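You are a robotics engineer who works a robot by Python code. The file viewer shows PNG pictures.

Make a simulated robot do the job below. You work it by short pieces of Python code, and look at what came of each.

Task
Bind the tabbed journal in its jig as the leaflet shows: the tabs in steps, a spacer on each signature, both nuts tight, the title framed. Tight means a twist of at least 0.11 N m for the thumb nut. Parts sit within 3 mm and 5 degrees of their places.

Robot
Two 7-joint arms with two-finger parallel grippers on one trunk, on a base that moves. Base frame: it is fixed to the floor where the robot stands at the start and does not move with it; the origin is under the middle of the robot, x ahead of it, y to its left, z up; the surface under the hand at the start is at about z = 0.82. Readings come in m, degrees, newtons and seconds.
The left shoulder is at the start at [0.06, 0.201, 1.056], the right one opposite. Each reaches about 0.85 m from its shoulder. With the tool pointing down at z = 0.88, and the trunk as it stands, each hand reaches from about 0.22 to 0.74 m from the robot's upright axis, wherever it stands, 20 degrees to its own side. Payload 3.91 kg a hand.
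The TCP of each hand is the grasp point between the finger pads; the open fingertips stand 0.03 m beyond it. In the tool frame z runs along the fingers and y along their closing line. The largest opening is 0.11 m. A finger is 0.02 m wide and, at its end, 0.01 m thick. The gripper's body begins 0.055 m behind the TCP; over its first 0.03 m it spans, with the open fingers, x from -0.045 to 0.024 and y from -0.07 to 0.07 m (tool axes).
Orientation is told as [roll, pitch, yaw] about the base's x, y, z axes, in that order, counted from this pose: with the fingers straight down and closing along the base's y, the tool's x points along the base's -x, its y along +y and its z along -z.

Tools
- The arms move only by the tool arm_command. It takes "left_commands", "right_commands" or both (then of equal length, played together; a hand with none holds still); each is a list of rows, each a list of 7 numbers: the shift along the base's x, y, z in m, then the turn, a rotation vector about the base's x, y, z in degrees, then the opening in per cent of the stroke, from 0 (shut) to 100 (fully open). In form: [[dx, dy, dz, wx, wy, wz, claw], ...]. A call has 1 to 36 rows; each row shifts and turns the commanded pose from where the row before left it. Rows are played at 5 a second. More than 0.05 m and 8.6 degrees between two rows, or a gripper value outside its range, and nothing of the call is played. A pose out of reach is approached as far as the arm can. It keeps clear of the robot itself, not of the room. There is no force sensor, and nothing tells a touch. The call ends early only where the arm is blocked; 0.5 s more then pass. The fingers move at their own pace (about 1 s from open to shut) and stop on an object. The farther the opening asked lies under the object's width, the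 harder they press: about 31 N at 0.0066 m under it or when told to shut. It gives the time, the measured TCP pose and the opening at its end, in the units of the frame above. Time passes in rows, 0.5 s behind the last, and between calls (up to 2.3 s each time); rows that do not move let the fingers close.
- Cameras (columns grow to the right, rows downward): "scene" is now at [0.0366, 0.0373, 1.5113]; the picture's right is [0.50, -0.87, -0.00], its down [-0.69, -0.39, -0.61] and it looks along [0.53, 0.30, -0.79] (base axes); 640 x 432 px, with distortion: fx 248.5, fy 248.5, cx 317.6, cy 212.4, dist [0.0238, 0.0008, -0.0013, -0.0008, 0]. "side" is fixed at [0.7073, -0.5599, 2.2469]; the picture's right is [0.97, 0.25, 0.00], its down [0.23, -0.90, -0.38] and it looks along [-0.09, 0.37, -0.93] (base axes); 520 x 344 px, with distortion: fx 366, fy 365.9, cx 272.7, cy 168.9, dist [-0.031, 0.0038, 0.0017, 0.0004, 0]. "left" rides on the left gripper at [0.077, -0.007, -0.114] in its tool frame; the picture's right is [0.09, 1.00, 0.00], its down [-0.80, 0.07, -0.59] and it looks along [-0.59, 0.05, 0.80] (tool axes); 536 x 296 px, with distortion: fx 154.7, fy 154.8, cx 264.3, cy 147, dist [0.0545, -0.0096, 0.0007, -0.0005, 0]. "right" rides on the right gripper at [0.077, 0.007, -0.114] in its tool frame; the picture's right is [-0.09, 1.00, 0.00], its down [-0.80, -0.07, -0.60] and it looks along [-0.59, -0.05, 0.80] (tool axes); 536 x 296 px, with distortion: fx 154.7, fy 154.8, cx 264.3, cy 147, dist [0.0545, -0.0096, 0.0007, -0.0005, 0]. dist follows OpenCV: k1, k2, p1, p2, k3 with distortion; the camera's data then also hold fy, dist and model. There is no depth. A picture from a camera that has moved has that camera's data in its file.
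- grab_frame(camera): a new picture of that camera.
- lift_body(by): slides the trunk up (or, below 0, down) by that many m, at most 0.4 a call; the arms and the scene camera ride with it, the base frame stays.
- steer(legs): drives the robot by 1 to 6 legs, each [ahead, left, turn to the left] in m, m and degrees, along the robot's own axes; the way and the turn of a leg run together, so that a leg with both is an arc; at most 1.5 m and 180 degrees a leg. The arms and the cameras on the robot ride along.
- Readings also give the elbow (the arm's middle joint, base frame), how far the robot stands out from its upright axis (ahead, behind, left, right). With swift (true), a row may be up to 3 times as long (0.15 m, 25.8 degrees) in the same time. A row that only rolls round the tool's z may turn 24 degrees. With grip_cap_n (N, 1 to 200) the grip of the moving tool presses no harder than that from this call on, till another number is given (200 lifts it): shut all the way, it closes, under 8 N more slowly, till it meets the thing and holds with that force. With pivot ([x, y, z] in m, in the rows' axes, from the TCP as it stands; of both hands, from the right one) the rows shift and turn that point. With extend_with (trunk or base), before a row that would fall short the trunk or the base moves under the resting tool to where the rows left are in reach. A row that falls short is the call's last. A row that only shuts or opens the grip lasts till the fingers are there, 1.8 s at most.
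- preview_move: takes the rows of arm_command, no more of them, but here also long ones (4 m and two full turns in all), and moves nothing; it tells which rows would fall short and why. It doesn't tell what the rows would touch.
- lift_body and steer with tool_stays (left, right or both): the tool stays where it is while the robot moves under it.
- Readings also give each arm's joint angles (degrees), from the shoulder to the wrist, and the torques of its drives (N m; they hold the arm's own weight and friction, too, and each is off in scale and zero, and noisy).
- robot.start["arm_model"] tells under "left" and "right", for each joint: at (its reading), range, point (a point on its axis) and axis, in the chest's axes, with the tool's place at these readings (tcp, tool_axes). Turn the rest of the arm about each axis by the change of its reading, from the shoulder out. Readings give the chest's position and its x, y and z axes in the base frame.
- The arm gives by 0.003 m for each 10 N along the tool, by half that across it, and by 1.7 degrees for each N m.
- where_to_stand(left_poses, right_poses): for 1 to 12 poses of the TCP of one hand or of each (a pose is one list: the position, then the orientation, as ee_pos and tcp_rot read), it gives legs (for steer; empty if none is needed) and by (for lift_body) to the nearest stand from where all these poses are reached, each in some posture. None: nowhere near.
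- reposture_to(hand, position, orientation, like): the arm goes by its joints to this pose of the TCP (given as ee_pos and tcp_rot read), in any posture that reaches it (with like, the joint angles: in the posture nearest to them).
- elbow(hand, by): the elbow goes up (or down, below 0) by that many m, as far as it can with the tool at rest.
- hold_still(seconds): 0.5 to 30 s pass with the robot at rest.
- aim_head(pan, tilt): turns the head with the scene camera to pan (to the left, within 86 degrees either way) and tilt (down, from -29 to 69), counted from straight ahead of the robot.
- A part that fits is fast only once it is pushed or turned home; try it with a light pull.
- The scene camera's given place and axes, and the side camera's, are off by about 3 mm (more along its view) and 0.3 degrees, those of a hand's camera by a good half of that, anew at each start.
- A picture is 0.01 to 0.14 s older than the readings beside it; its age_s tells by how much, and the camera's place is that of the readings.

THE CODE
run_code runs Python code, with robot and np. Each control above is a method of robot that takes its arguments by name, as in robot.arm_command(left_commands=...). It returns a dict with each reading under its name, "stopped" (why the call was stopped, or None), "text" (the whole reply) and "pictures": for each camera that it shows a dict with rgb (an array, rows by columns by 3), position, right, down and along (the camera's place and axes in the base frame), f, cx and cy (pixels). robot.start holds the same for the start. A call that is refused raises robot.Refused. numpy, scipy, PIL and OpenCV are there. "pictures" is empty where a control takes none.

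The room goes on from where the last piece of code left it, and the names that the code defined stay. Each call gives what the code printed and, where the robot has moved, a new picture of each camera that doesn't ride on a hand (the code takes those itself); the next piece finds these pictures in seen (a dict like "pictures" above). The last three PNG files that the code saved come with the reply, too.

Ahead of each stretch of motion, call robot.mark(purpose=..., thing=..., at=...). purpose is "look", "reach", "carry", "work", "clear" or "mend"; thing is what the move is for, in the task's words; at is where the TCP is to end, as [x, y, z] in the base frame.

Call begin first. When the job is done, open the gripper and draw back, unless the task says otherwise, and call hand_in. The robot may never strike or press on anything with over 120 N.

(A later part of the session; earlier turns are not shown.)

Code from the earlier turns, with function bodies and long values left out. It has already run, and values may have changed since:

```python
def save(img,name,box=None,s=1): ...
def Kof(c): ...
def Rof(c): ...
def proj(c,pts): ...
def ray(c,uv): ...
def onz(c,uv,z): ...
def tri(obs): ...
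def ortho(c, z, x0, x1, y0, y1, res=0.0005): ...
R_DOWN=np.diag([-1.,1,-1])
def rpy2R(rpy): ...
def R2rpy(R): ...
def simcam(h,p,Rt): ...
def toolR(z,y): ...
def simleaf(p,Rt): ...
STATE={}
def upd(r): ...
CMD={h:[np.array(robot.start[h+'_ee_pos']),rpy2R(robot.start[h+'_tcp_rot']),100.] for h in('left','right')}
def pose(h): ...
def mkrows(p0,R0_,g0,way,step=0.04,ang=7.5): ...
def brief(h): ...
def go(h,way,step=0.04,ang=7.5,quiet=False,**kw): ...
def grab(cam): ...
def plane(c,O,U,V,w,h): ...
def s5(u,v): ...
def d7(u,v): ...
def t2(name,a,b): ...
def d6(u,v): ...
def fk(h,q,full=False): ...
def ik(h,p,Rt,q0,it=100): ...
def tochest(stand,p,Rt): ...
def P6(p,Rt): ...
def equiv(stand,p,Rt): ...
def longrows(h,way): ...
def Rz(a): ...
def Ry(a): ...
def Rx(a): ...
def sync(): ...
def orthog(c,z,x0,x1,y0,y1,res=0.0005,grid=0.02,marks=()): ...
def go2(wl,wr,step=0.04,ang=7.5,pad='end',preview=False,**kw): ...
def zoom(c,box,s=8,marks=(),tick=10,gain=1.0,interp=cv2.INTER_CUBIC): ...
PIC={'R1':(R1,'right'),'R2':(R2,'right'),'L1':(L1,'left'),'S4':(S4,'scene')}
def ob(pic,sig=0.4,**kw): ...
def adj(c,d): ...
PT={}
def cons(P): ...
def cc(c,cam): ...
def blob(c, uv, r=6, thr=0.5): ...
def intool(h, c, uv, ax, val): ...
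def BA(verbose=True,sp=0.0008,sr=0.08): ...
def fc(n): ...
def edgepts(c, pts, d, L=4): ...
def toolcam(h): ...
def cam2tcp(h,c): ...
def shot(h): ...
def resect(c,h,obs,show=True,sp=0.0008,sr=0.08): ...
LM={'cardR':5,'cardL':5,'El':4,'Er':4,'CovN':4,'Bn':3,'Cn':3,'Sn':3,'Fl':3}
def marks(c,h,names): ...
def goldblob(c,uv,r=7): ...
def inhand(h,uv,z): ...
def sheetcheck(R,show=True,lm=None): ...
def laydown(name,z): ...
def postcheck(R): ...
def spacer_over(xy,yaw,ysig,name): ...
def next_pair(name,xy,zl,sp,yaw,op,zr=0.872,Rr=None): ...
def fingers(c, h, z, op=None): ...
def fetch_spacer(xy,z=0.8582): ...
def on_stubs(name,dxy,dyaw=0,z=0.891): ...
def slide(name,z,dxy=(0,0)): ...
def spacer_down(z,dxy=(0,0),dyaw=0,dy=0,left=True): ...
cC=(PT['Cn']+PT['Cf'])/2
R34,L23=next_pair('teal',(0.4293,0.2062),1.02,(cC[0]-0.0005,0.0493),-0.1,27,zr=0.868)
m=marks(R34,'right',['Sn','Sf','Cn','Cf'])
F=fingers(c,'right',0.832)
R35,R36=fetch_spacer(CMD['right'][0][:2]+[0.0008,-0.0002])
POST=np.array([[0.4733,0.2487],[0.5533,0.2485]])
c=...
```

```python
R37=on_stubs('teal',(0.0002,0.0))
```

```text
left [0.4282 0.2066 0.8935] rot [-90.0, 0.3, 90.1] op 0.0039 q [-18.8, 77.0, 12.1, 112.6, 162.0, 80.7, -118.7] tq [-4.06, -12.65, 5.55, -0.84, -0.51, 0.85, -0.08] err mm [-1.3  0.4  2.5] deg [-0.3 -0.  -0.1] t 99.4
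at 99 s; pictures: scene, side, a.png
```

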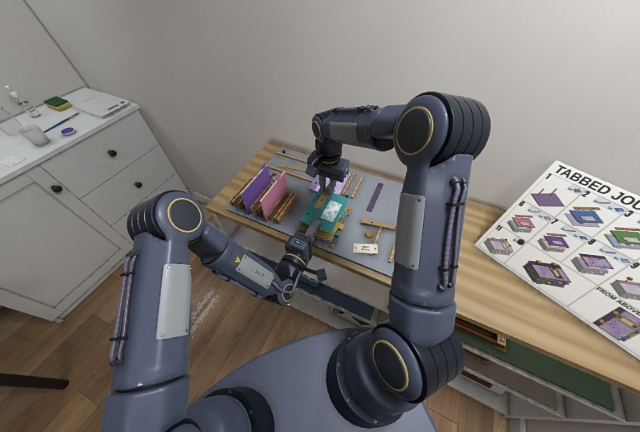

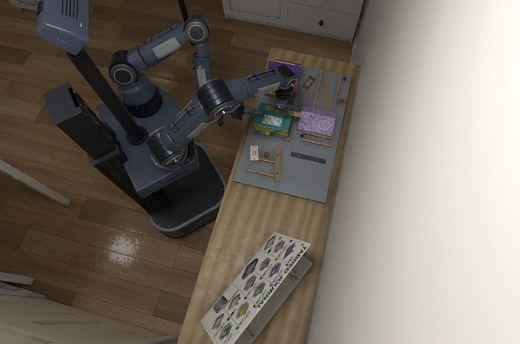

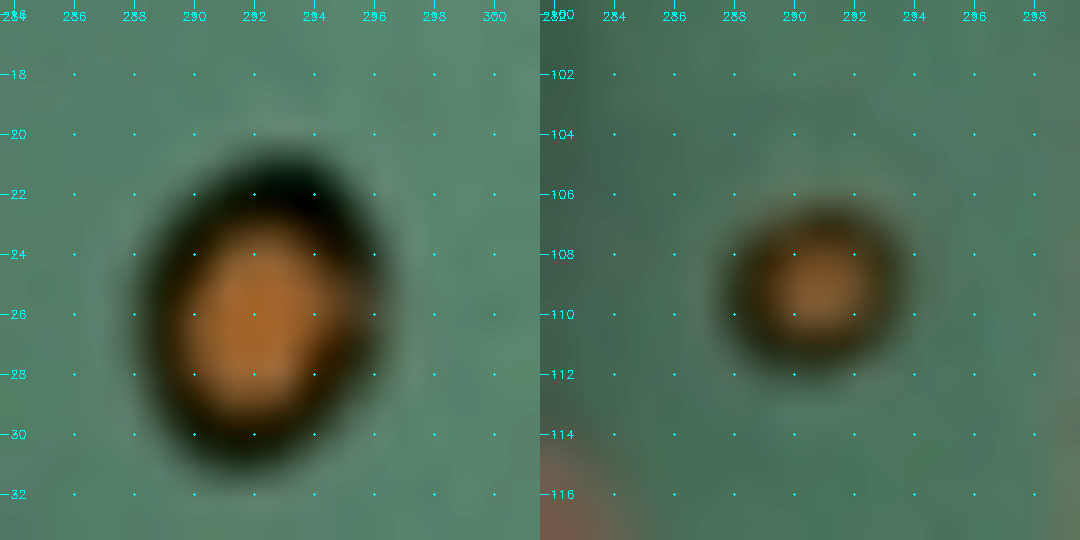

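```python
o=slide('teal',0.870)
if o: R38,L24=o; c=postcheck(R38)
```

```text
left [0.4287 0.2069 0.8823] rot [-89.9, 0.3, 90.1] op 0.0039 q [-18.7, 78.6, 11.6, 111.6, 161.4, 81.3, -118.6] tq [-3.82, -13.21, 5.33, -0.95, -0.53, 0.82, -0.07] err mm [-0.8  0.7  0.3] deg [-0.3  0.1 -0.1] t 100.3
left [0.4298 0.2064 0.8724] rot [-90.2, 0.3, 90.2] op 0.0039 q [-18.5, 80.7, 11.0, 110.2, 160.6, 82.2, -118.5] tq [-3.59, -13.14, 4.92, -0.4, -0.64, 0.84, -0.03] err mm [0.3 0.2 2.4] deg [-0.3 -0.2  0. ] t 101.1
left [0.3848 0.2059 0.8732] rot [-90.2, 0.1, 90.2] op 0.0128 q [-16.9, 79.9, 9.3, 118.6, 158.6, 89.5, -120.0] tq [-3.32, -11.8, 4.56, 0.34, -0.52, 0.78, -0.04] err mm [-0.2 -0.3  1.2] deg [-0.1 -0.2  0. ] t 103.6
resect 7 [-0.3 -1.   0. ] [-0.02  0.04  0.02] res [0.1 0.  0.3 0.1 0.2 0.5 0.1]
near post (array([291.3686,  26.0717]), np.float64(7.958873497585845)) [[0.4732 0.2482 0.89  ]]
tcp [0.549  0.2153 0.9637] [ 0.0821  0.0666 -0.0618] cmd [0.55  0.215 0.965]
(array([259.6533,  84.9402]), np.float64(8.134684293879937)) (array([267.4244, 155.0596]), np.float64(3.7329478246854357)) [[ 0.0393 -0.0003  0.0263]
 [-0.0401  0.0003  0.0263]]
at 104 s; pictures: scene, side, a.png, b.png
```

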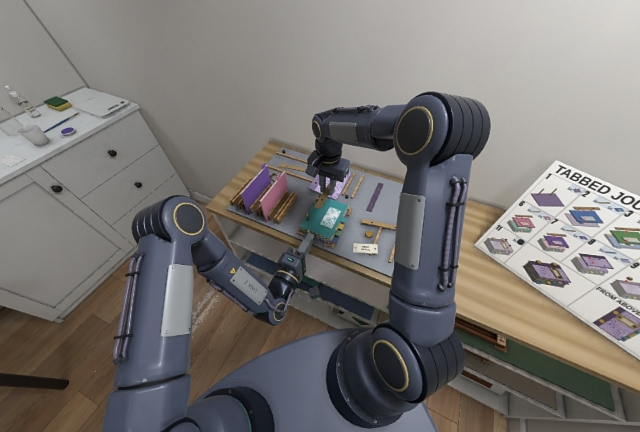

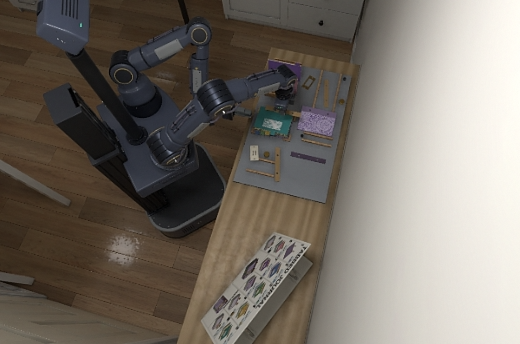

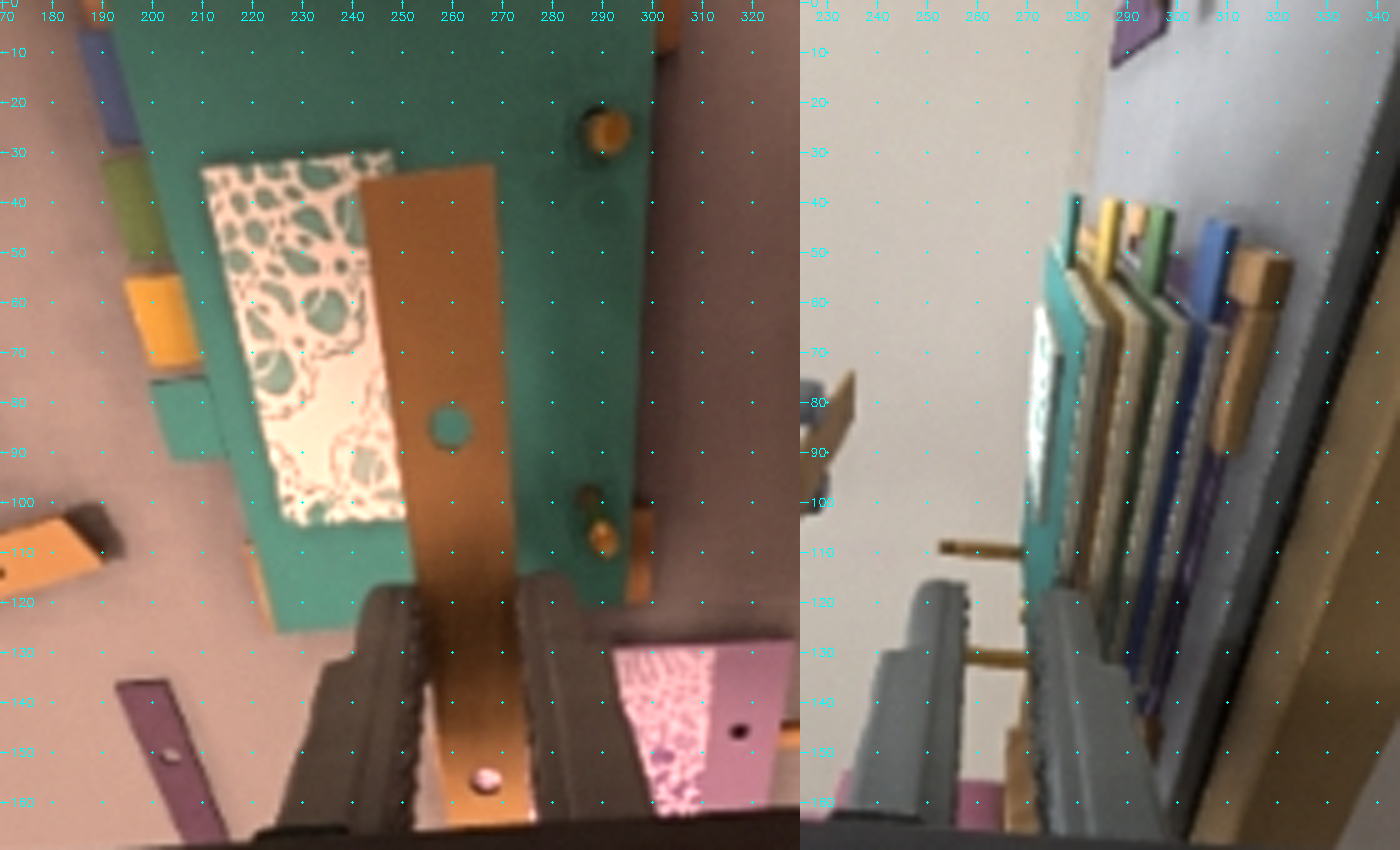

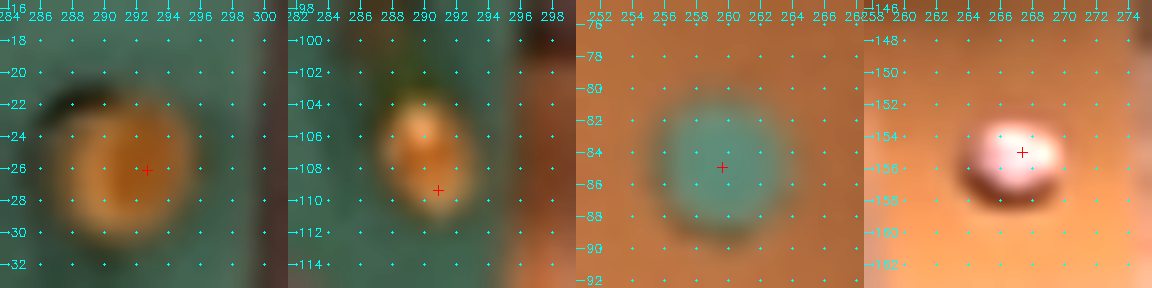

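```python
R39,L25=spacer_over((0.5132,0.2485),0.4,0.3840,'pink')
```

```text
left [0.4138 0.3853 0.8843] rot [120.3, 89.8, -59.8] op 0.0222 q [18.4, 73.3, 25.1, 103.1, 129.6, 53.9, -25.9] tq [-4.1, -13.28, 7.52, -0.09, -0.38, 0.79, -0.07] err mm [-1.2  1.3  0.8] deg [-0.17 -0.1  -0.1 ] t 107.9
right [0.5119 0.2485 0.922 ] rot [-0.1, 0.0, 0.3] op 0.0185 q [-7.8, 42.1, -5.1, 84.5, -20.1, 56.4, 60.6] tq [-5.55, -14.84, 2.02, -5.1, 0.03, -0.07, -0.03] err mm [-1.3  0.  -1. ] deg [-0.1 -0.  -0.1] t 107.9
at 108 s; pictures: scene, side, a.png
```

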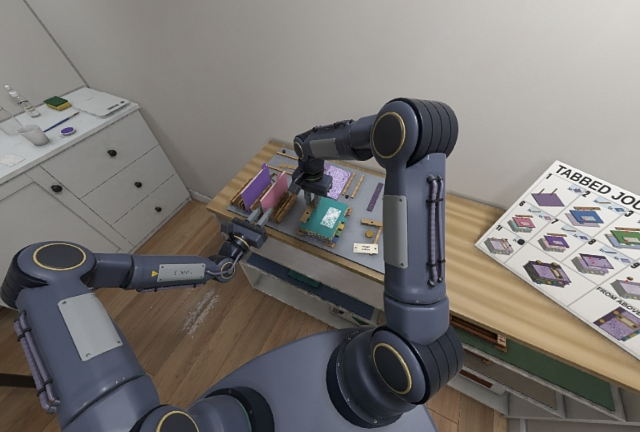

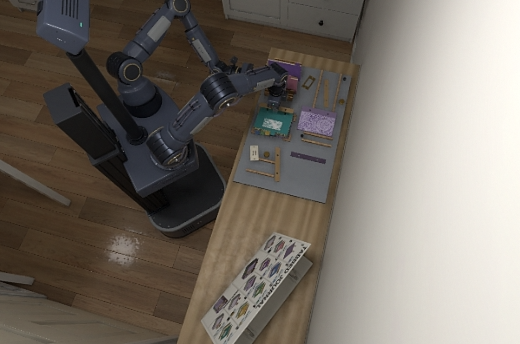

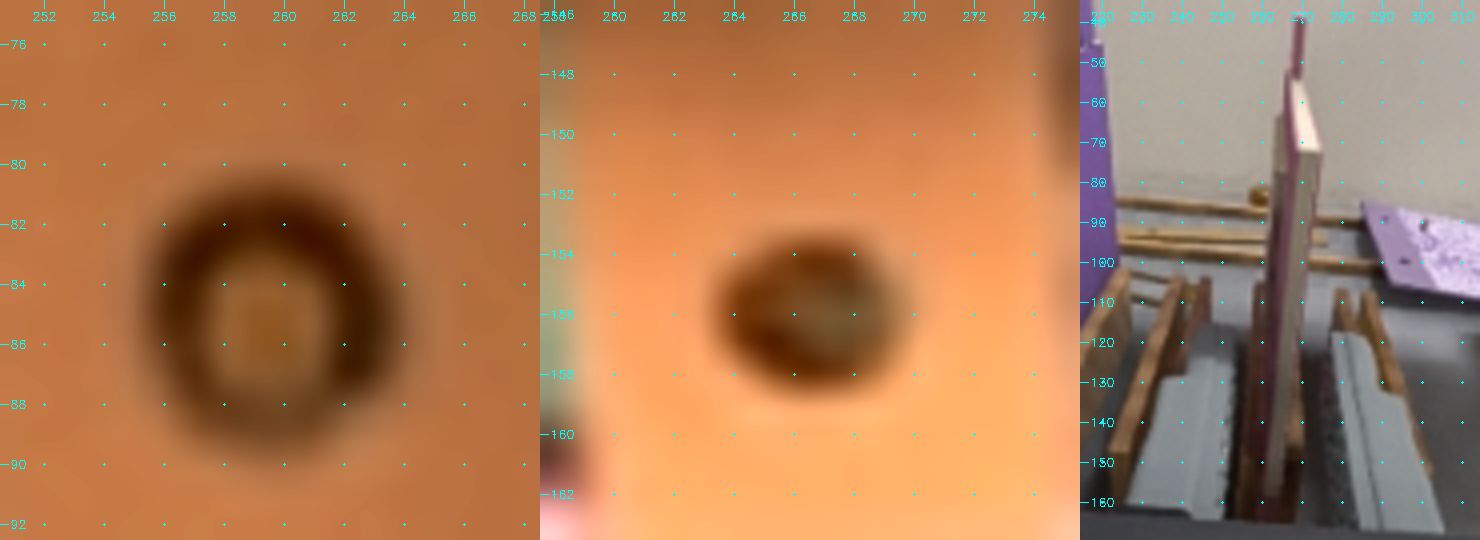

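```python
R40,L26=spacer_down(0.8918,(0.0002,0),dy=0.0)
save(zoom(R38,(70,0,200,145),9,gain=1.2),'b.png')
save(zoom(R40,(0,0,200,160),7,gain=1.2),'c.png')
```

```text
left [0.4147 0.3849 0.8851] rot [95.9, 89.6, -84.0] op 0.0038 q [18.3, 73.2, 25.2, 103.0, 129.7, 53.7, -25.8] tq [-3.9, -13.86, 7.65, -0.34, -0.33, 0.96, -0.07] err mm [-0.3  0.9  1.6] deg [-0.4  -0.04  0.1 ] t 109.1
right [0.5137 0.2503 0.9116] rot [-0.1, 0.0, 0.3] op 0.0185 q [-7.4, 43.1, -5.3, 84.8, -20.2, 55.1, 60.5] tq [-5.36, -14.51, 1.54, -4.94, -0.12, 0.08, 0.02] err mm [ 0.3  1.8 -1.4] deg [-0.1 -0.  -0.1] t 109.1
right [0.5132 0.2492 0.891 ] rot [-0.2, 0.0, 0.3] op 0.0186 q [-6.9, 45.3, -5.7, 85.4, -20.5, 52.3, 60.8] tq [-5.81, -14.76, 1.63, -5.25, -0.03, -0.17, 0.01] err mm [-0.2  0.7 -0.8] deg [-0.2 -0.  -0.1] t 109.9
at 110 s; pictures: scene, side, a.png, b.png, c.png
```

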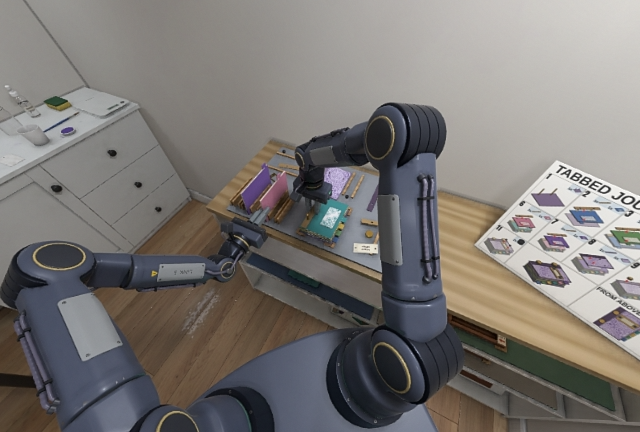

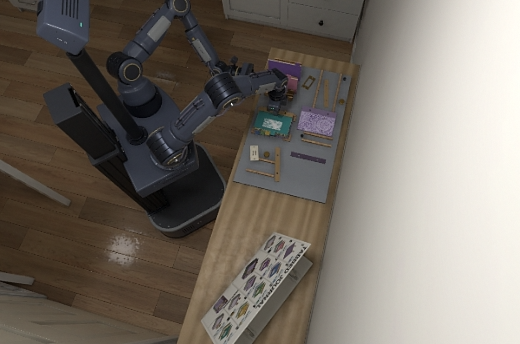

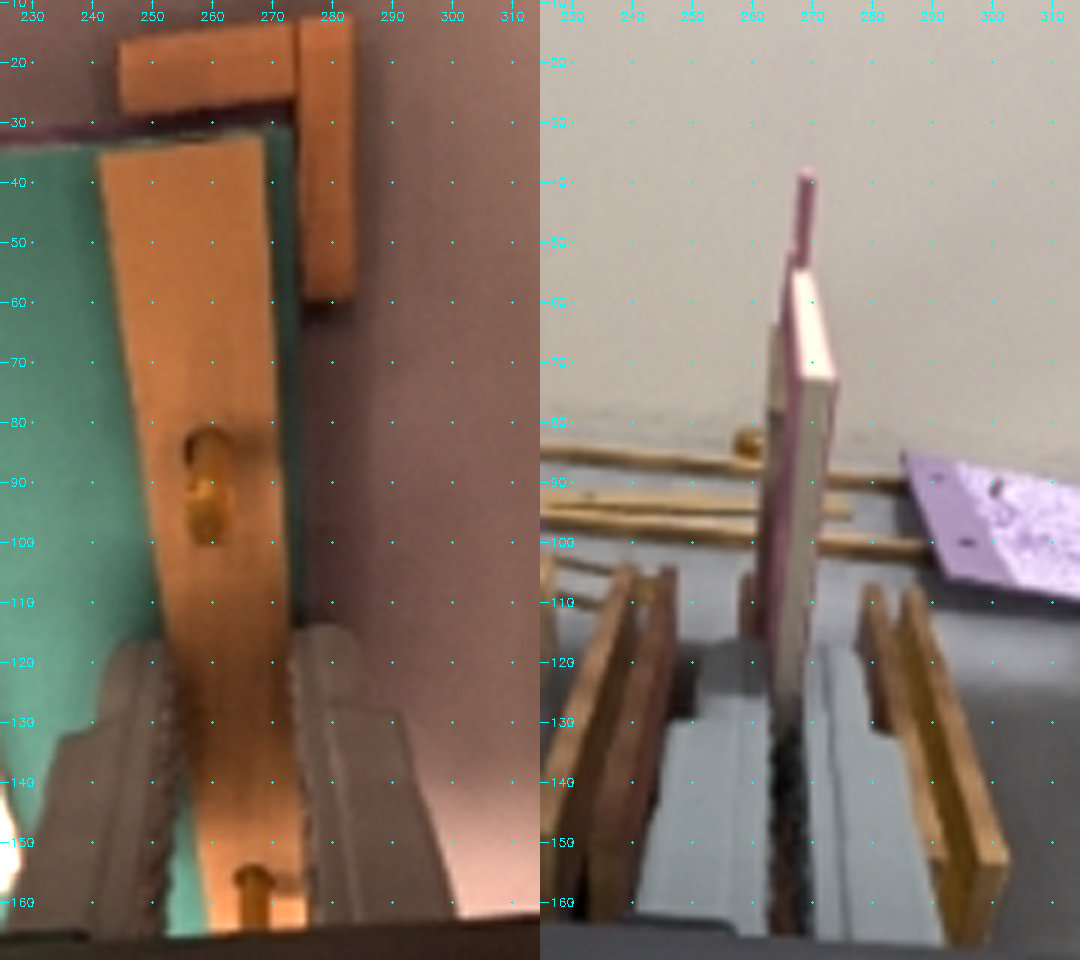

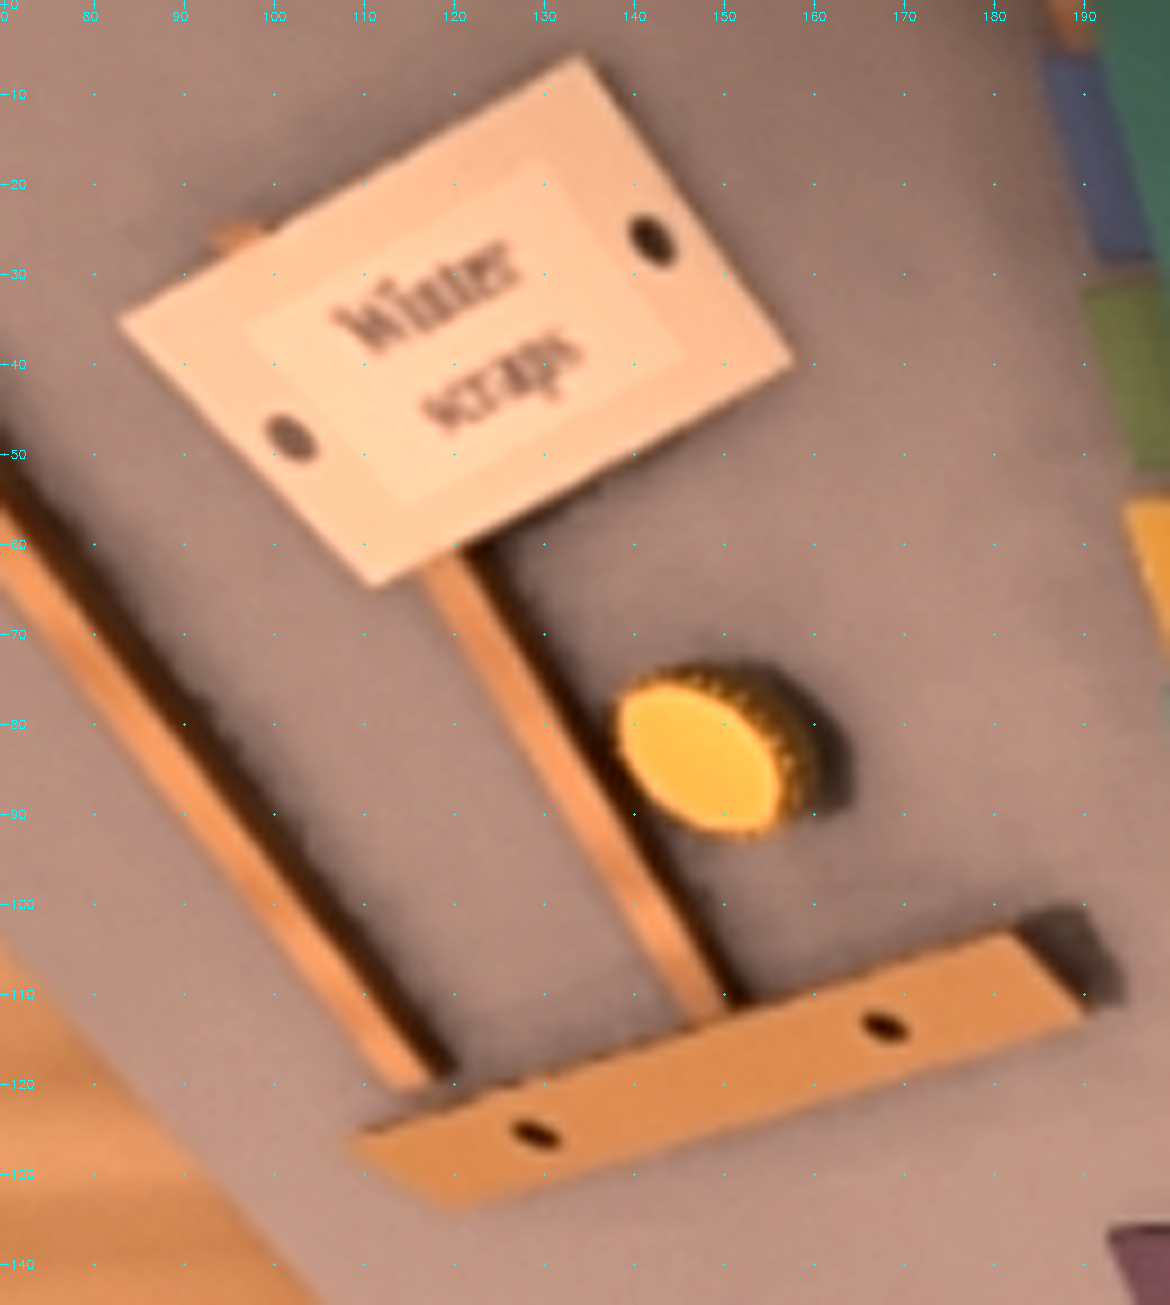

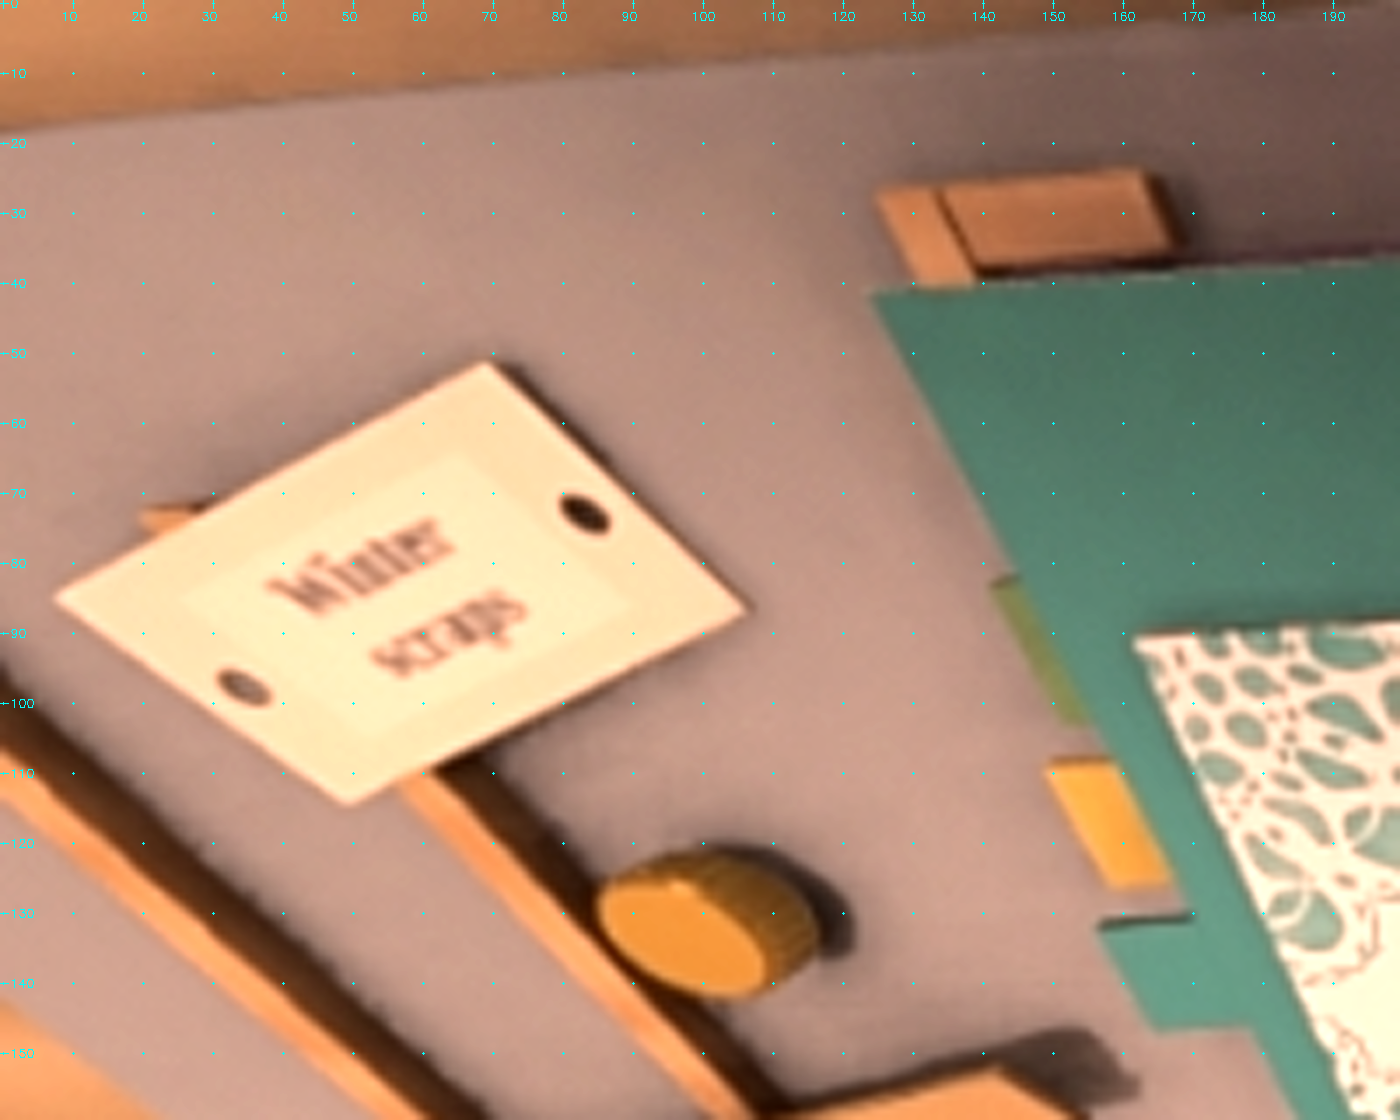

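```python
PIC['R38']=(R38,'right');PIC['R40']=(R40,'right')
ob('R38',0.4,cA=(133.8,5.2),cB=(82.4,35.3),cC=(111,65.2),cD=(158,39.3),Enl=(181.8,102.6),Efl=(190.3,112.3),Enr=(108.3,125.8),Efr=(119.5,134.2),nutR=(147.2,83.8))
ob('R38',0.3,**{k:b for k,b,d in marks(R38,'right',LM)})
ob('R40',0.4,cA=(69,51),cB=(7,85),cC=(49.5,114.8),cD=(106.6,86.5),cardL=(83.2,73),cardR=(34.4,97.9),nutR=(97,133.5),Enl=(142.3,152),jNR=(124.6,26.5))
ob('R1',0.4,Enl=(279.8,72),Efl=(283,82),Enr=(204,97),Efr=(210.5,105.5),cB=(217.5,6.5),cC=(230.5,35.5),cD=(276,11))
BA()
for k in('El','Er','Enl','Efl','Enr','Efr','cA','cB','cC','cD','cardL','cardR','nutR'): print(k,PT[k])
def planefit(X):
    X=np.array(X); c=X.mean(0); n=np.linalg.svd(X-c)[2][2]; n=n*np.sign(n[2]); return c,n
cE,nE=planefit([PT[k] for k in('El','Er','Enl','Efl','Enr','Efr')]); print(cE,nE)
cK,nK=planefit([PT[k] for k in('cA','cB','cC','cD','cardL','cardR')]); print(cK,nK,np.linalg.norm(PT['cardL']-PT['cardR']),np.linalg.norm(PT['cA']-PT['cD']),np.linalg.norm(PT['cA']-PT['cB']))
print('rail1',onz(fc('R38'),[(96,24.5),(147.8,112.5),(114.5,120.5)],0.837))
```

```text
R1 rms 0.19 [0.2 0.5 0.8] [ 0.01  0.   -0.14] []
R2 rms 0.1 [0.3 0.9 0.4] [ 0.06 -0.02  0.  ] []
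L1 rms 0.21 [ 0.   0.1 -0.2] [ 0.01 -0.02 -0.03] []
S4 rms 0.2 [ 0.1 -0.1  0. ] [-0.01  0.   -0.  ] []
R3 rms 0.08 [-0.8 -0.1 -1. ] [0.01 0.01 0.01] []
L2 rms 0.16 [-0.1  0.1  0.1] [0.01 0.01 0.01] []
R6 rms 0.3 [ 0.4 -0.1  0.2] [ 0.02 -0.02  0.05] [('pft', [-0.0, -1.1])]
R11 rms 0.16 [ 0.3  0.2 -0.2] [-0.01 -0.02  0.01] []
R15 rms 0.17 [-0.2 -0.6 -0.5] [-0.03  0.01  0.02] []
R38 rms 0.14 [-0.2 -0.7  0.1] [-0.01  0.04  0.02] []
R40 rms 0.1 [ 0.  -0.1  0. ] [-0.01 -0.02 -0.  ] []
{'left': array([-0.0003,  0.0008, -0.0005,  0.0589, -0.0142, -0.0881]), 'right': array([ 0.    ,  0.0002,  0.0001,  0.1774, -0.0377,  0.0171]), 'scene': array([ 0.0016, -0.0018,  0.0002, -0.1615,  0.0368, -0.0179]), 'side': array([ 0.,  0.,  0.,  0., -0.,  0.])}
El [0.5665 0.0586 0.8425]
Er [ 0.5851 -0.019   0.8369]
Enl [0.55   0.0897 0.8455]
Efl [0.5669 0.0953 0.8435]
Enr [ 0.5839 -0.055   0.8347]
Efr [ 0.6014 -0.0478  0.8346]
cA [0.4413 0.0765 0.8318]
cB [0.4636 0.0069 0.8418]
cC [0.4958 0.0172 0.8407]
cD [0.4734 0.0867 0.8308]
cardL [0.4595 0.0749 0.8322]
cardR [0.4775 0.0185 0.8402]
nutR [0.5207 0.0526 0.8436]
[0.5756 0.0203 0.8396] [ 0.0779 -0.0501  0.9957]
[0.4685 0.0468 0.8362] [-0.0107  0.138   0.9904] 0.0597387244315157 0.0336498576171164 0.0737604879563797
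rail1 [[ 0.4549  0.0262  0.837 ]
 [ 0.5647  0.0244  0.837 ]
 [ 0.5742 -0.036   0.837 ]]
at 110 s; pictures: none, as the robot has not moved
```

```python
uE=PT['El']-PT['Er'];uE/=np.linalg.norm(uE)
n0=np.array([0,0,1.])-uE*uE[2]; nn_=(n0/np.linalg.norm(n0)+nE); nn_-=uE*(uE@nn_); nn_/=np.linalg.norm(nn_)
RE=np.c_[-uE,np.cross(-nn_,-uE),-nn_]; print(RE,R2rpy(RE))
gE=(PT['El']+PT['Er'])/2+0.026*uE+nn_*0.0245; print(gE)
pre=gE+nn_*0.014
R41,L27=next_pair('pink',(0.4293,0.2056),0.96,pre,0,31,zr=float(pre[2]),Rr=RE)
m=marks(R41,'right',['El','Er']); c=resect(R41,'right',[(PT[k],b) for k,b,d in m]); print([k for k,_,_ in m],cam2tcp('right',c)[0])
p,Rt=cam2tcp('right',c); print('holes in tool',(np.array([PT['Er'],PT['El']])-p)@Rt)
save(zoom(R41,(185,0,365,170),6,gain=1.2,marks=proj(c,[PT[k] for k in('El','Er','Enl','Efl','Enr','Efr','nutR')])),'a.png')
```

```text
[[ 0.2332 -0.9713 -0.0476]
 [-0.9699 -0.2359  0.0608]
 [-0.0703  0.0319 -0.997 ]] [  1.8354  -4.0302 103.5208]
[0.5709 0.0435 0.8659]
right [0.513  0.2494 0.8913] rot [-0.2, 0.1, 0.3] op 0.0288 q [-6.9, 45.3, -5.7, 85.3, -20.4, 52.4, 60.8] tq [-5.73, -15.38, 1.81, -4.91, 0.01, 0.03, 0.0] err mm [-0.4  0.9 -0.5] deg [-0.2  0.1 -0.1] t 110.6
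left [0.4282 0.2056 0.9055] rot [-89.8, 0.4, 90.1] op 0.0038 q [-18.9, 74.9, 13.1, 113.7, 163.0, 79.5, -119.0] tq [-3.6, -13.04, 5.4, -0.82, -0.59, 0.87, -0.05] err mm [-1.1  0.   1.5] deg [-0.4  0.2 -0.1] t 116.2
right [0.5718 0.0425 0.8806] rot [1.7, -4.0, 103.4] op 0.0338 q [35.1, 30.0, 14.0, 100.7, -29.5, 46.7, -61.7] tq [-4.56, -13.92, 2.81, -4.45, 0.05, 0.05, 0.07] err mm [ 0.2 -0.2  0.7] deg [ 0.   -0.14 -0.13] t 116.2
resect 1 [2.  0.5 0.1] [ 0.02 -0.03 -0.  ] res [0.2]
['El'] [0.5701 0.0419 0.8805]
holes in tool [[ 0.0656 -0.0016  0.0391]
 [-0.0144 -0.0015  0.0391]]
at 116 s; pictures: scene, side, a.png
```

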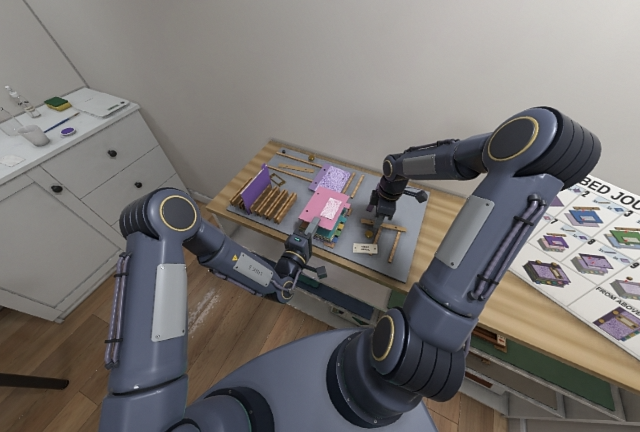

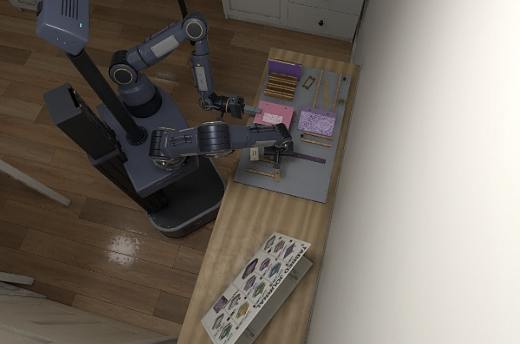

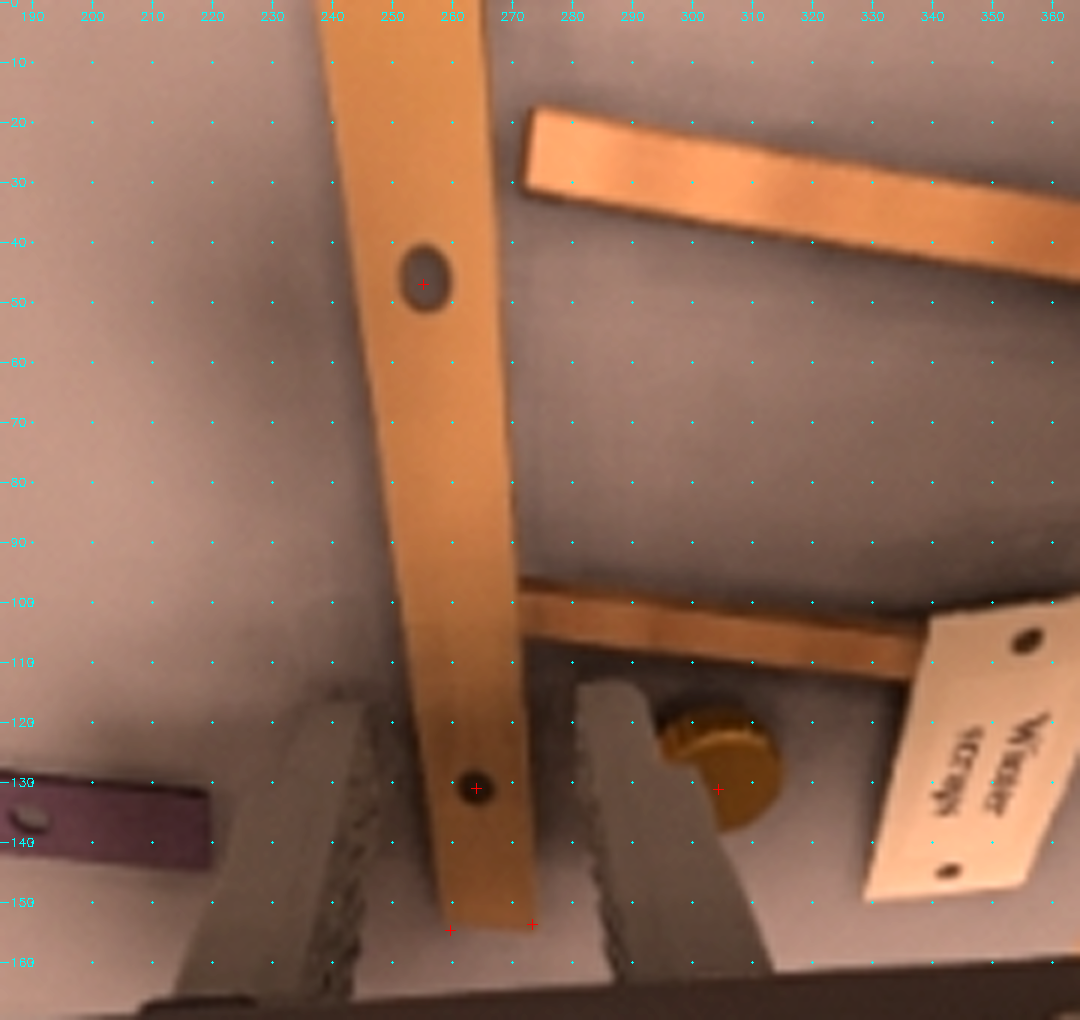

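```python
PIC['R41']=(R41,'right')
ob('R41',0.3,Er=blob(R41,(255.5,46.1),8)[0],El=blob(R41,(264.1,131),5)[0],cardR=blob(R41,(355.8,106.3),4)[0],cardL=blob(R41,(342.8,145),4)[0],cD=(328.8,149.3),cA=(355.3,146.7),cC=(339.6,102.2))
BA(False); c=fc('R41'); p,Rt=cam2tcp('right',c); Ht=(np.array([PT['Er'],PT['El']])-p)@Rt; print(Ht)
d=Rt@[0,Ht[:,1].mean(),Ht[1,2]-0.0245]; print(d)
g=CMD['right'][0]+d
robot.mark(purpose='reach',thing='spacer',at=g.tolist())
go('right',[(g,None,None,3),(None,None,0)])
R42=shot('right')
assert 0.0165<STATE['right_opening']<0.021
robot.mark(purpose='carry',thing='spacer',at=[0.55,0.215,0.965])
go('right',[(g+[0,0,0.025],None,0,2),([0.575,0.08,0.965],Rz(75)@R_DOWN,0),([0.55,0.215,0.965],R_DOWN,0)])
R43=shot('right')
save(np.hstack([zoom(R42,(225,0,315,170),6,gain=1.2),zoom(R43,(225,0,315,170),6,gain=1.2)]),'b.png')
for k in('El','Er'): LM.pop(k)
LM['Sf']=3
c,H=sheetcheck(R43)
```

```text
[[ 0.0653 -0.0009  0.0376]
 [-0.0146 -0.0009  0.0379]]
[ 0.0003  0.001  -0.0133]
right [0.5719 0.0444 0.8672] rot [1.7, -4.1, 103.4] op 0.0186 q [34.9, 31.8, 13.3, 100.7, -30.3, 45.0, -61.2] tq [-4.25, -14.5, 2.87, -3.95, 0.06, 0.02, 0.02] err mm [0.1 0.7 0.7] deg [ 0.1  -0.12 -0.13] t 118.1
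right [0.5504 0.2151 0.9665] rot [-0.1, 0.0, 0.3] op 0.0186 q [-2.4, 37.0, -2.8, 81.3, -20.7, 63.4, 54.8] tq [-5.04, -14.95, 2.39, -5.58, 0.04, -0.05, -0.03] err mm [0.4 0.1 1.5] deg [-0.1 -0.   0.3] t 121.9
resect 6 [ 0.  -0.3  0.6] [-0.02  0.03  0.04] res [0.1 0.1 0.1 0.3 0.3 0.5]
['cardR', 'cardL', 'CovN', 'Sn', 'Fl', 'Sf']
holes px [(array([296.4845,  23.3075]), np.float64(10.64344642098122)), (array([293.2736, 111.9453]), np.float64(6.1171149661553015))] 
holes [[0.4738 0.2494 0.9073]
 [0.5537 0.2495 0.9073]] 0.07994219087080208 
posts-holes mm [[-0.47 -0.73]
 [-0.41 -1.02]]
at 122 s; pictures: scene, side, b.png, a.png
```

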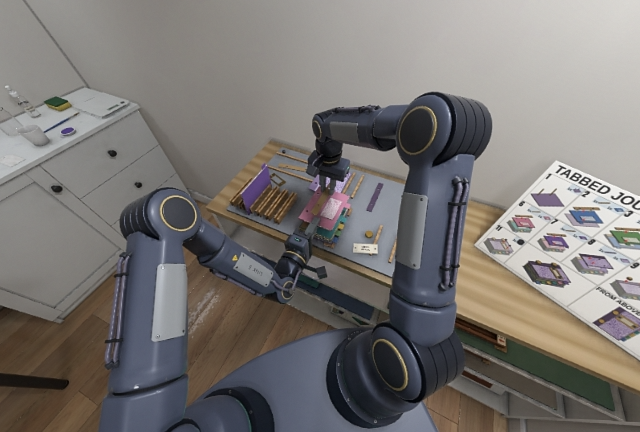

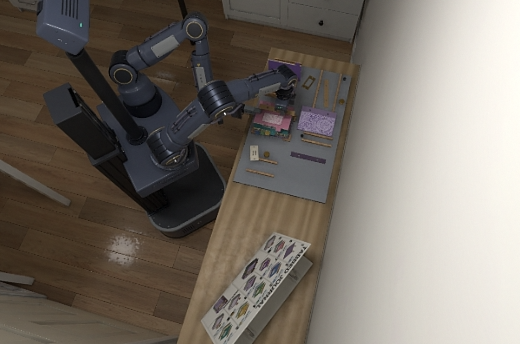

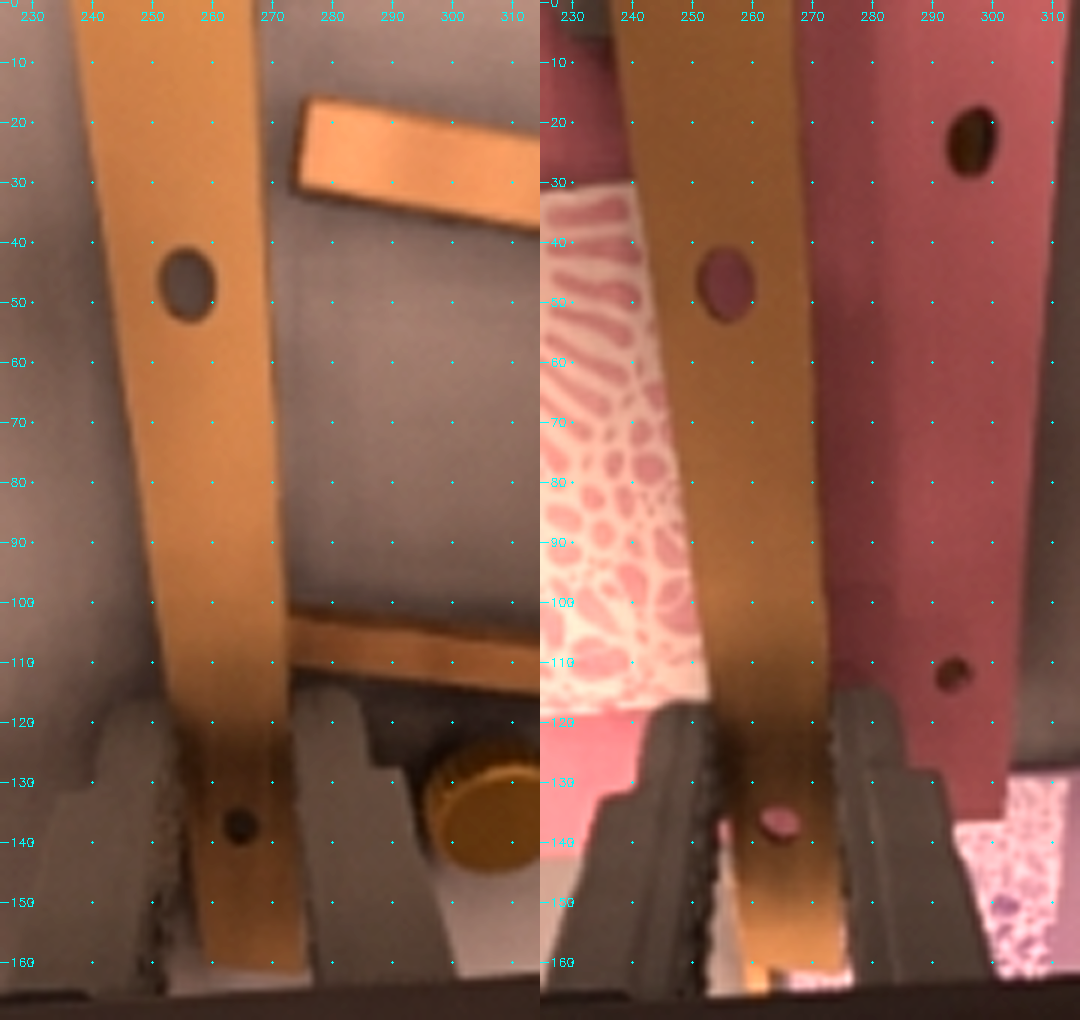

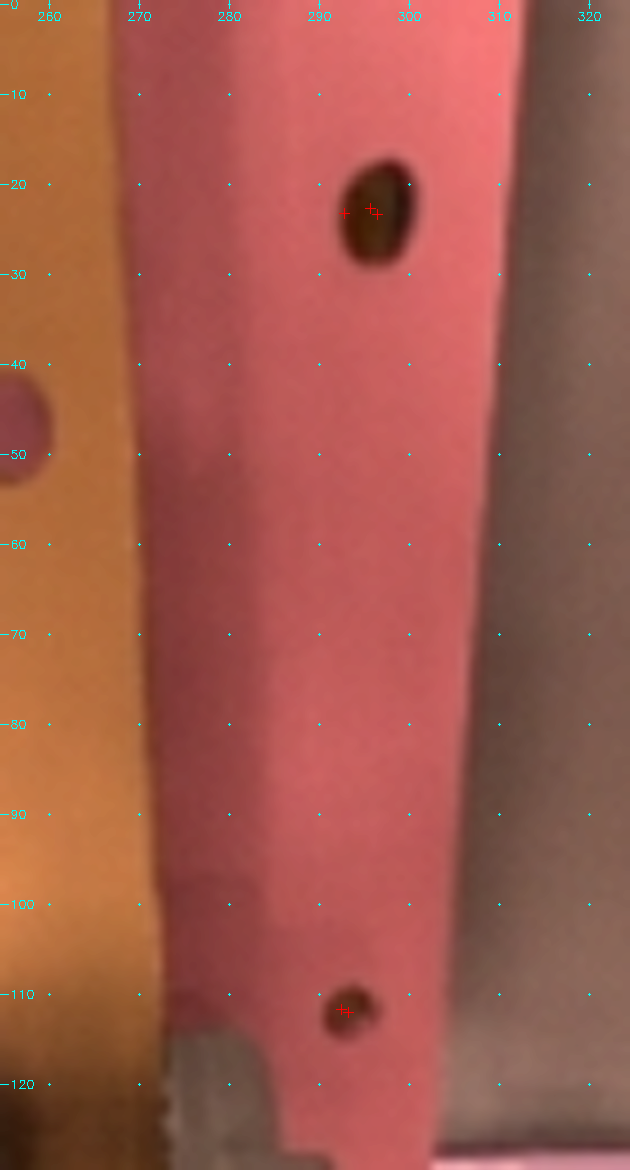

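```python
R44=on_stubs('pink',(-0.0004,-0.0007),-0.1)
```

```text
left [0.4294 0.2053 0.8924] rot [-89.8, 0.4, 90.1] op 0.0038 q [-18.7, 77.2, 12.4, 112.4, 162.1, 80.6, -118.9] tq [-4.01, -12.87, 5.54, -0.77, -0.48, 0.79, -0.06] err mm [0.5 0.4 1.4] deg [-0.4  0.2 -0. ] t 122.9
at 123 s; pictures: scene, side, a.png
```

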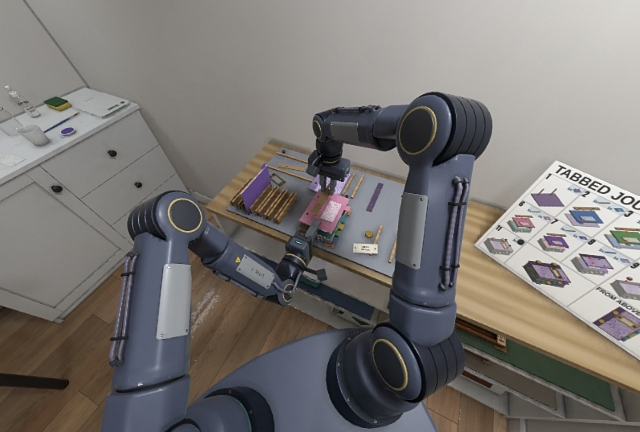

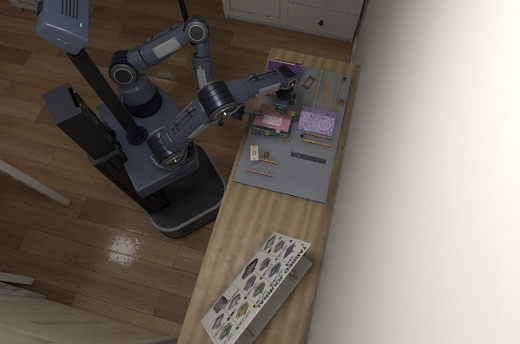

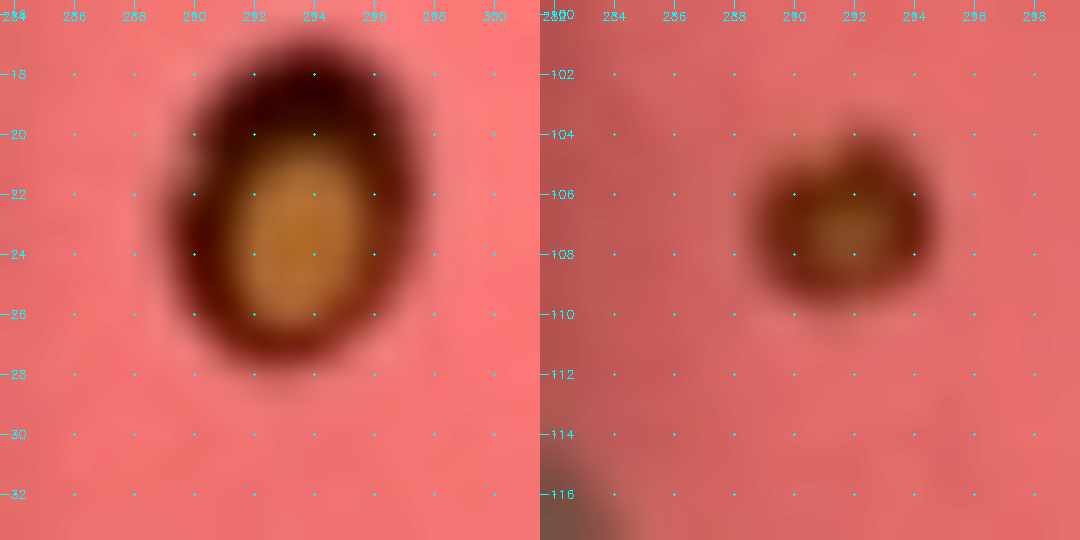

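```python
def slide(name,z,dxy=(0,0)):
    p=CMD['left'][0]+[dxy[0],dxy[1],0]
    robot.mark(purpose='carry',thing=name+' signature',at=[float(p[0]),float(p[1]),z])
    zz=z if z>0.876 else 0.882
    go('left',[([p[0],p[1],0.8905],None,0,1),([p[0],p[1],0.883],None,0,2),([p[0],p[1],zz],None,0,1)] if zz<0.883 else [([p[0],p[1],0.8905],None,0,1),([p[0],p[1],zz],None,0,2)])
    if STATE['left_joint torques'][5]<0.4: print('RESISTANCE'); return False
    robot.mark(purpose='clear',thing=name+' signature',at=[0.385,float(p[1]),z+0.002])
    go('left',[(None,None,9.5),([0.405,p[1],z],None,9.5,4),([0.385,p[1],z+0.002],None,12,1)])
    R=shot('right');L=shot('left')
    save(np.hstack([zoom(R,(170,0,330,170),5,gain=1.3),zoom(L,(225,0,345,170),5,gain=1.2)]),'a.png')
    return R,L
o=slide('pink',0.878,(0.0005,0))
if o:
    R45,L28=o
    m=marks(R45,'right',LM); c=resect(R45,'right',[(PT[k],b) for k,b,d in m])
    b=goldblob(R45,proj(c,[*POST[0],0.89])[0]); print('near post',b,onz(c,b[0],0.890))
hn=blob(R42,(255.8,47.1),8);hf=blob(R42,(264.7,137.6),5); print(hn,hf,blob(R43,(255.8,47.1),8),blob(R43,(264.7,137),5))
for z in(0.024,0.025,0.026):
    H=inhand('right',[(255.7,47.0),(264.6,137.3)],z); print(H,np.linalg.norm(H[0]-H[1]))
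```

```text
left [0.429  0.2058 0.8805] rot [-90.0, 0.4, 90.2] op 0.0038 q [-18.5, 79.3, 11.6, 111.1, 161.1, 81.6, -118.7] tq [-3.83, -13.68, 5.61, -0.28, -0.5, 0.82, -0.09] err mm [-0.4  0.9  2.5] deg [-0.4 -0.   0.1] t 124.1
left [0.3861 0.2072 0.8815] rot [-90.2, 0.1, 90.1] op 0.0128 q [-17.0, 78.5, 9.9, 119.3, 159.0, 88.8, -120.2] tq [-3.4, -11.85, 4.63, 0.17, -0.5, 0.77, -0.07] err mm [1.1 2.3 1.5] deg [-0.1 -0.2  0. ] t 126.5
resect 6 [-0.6 -0.2  0.7] [-0.01  0.05  0.06] res [0.1 0.2 0.2 0.3 0.2 1.9]
near post (array([292.6075,  24.1504]), np.float64(7.193263542192219)) [[0.4747 0.2492 0.89  ]]
(array([255.6204,  47.0251]), np.float64(11.255546841497692)) (array([264.5974, 137.1886]), np.float64(5.911290210263231)) (array([255.4214,  46.8048]), np.float64(11.577729909118945)) (array([264.8328, 136.4062]), np.float64(5.0846667846723355))
[[ 0.0656 -0.0001  0.024 ]
 [-0.0143 -0.0006  0.024 ]] 0.07986816288799854
[[ 0.0655 -0.0001  0.025 ]
 [-0.0149 -0.0006  0.025 ]] 0.08044702182945992
[[ 0.0654 -0.0002  0.026 ]
 [-0.0156 -0.0007  0.026 ]] 0.0810258807709213
at 127 s; pictures: scene, side, a.png
```

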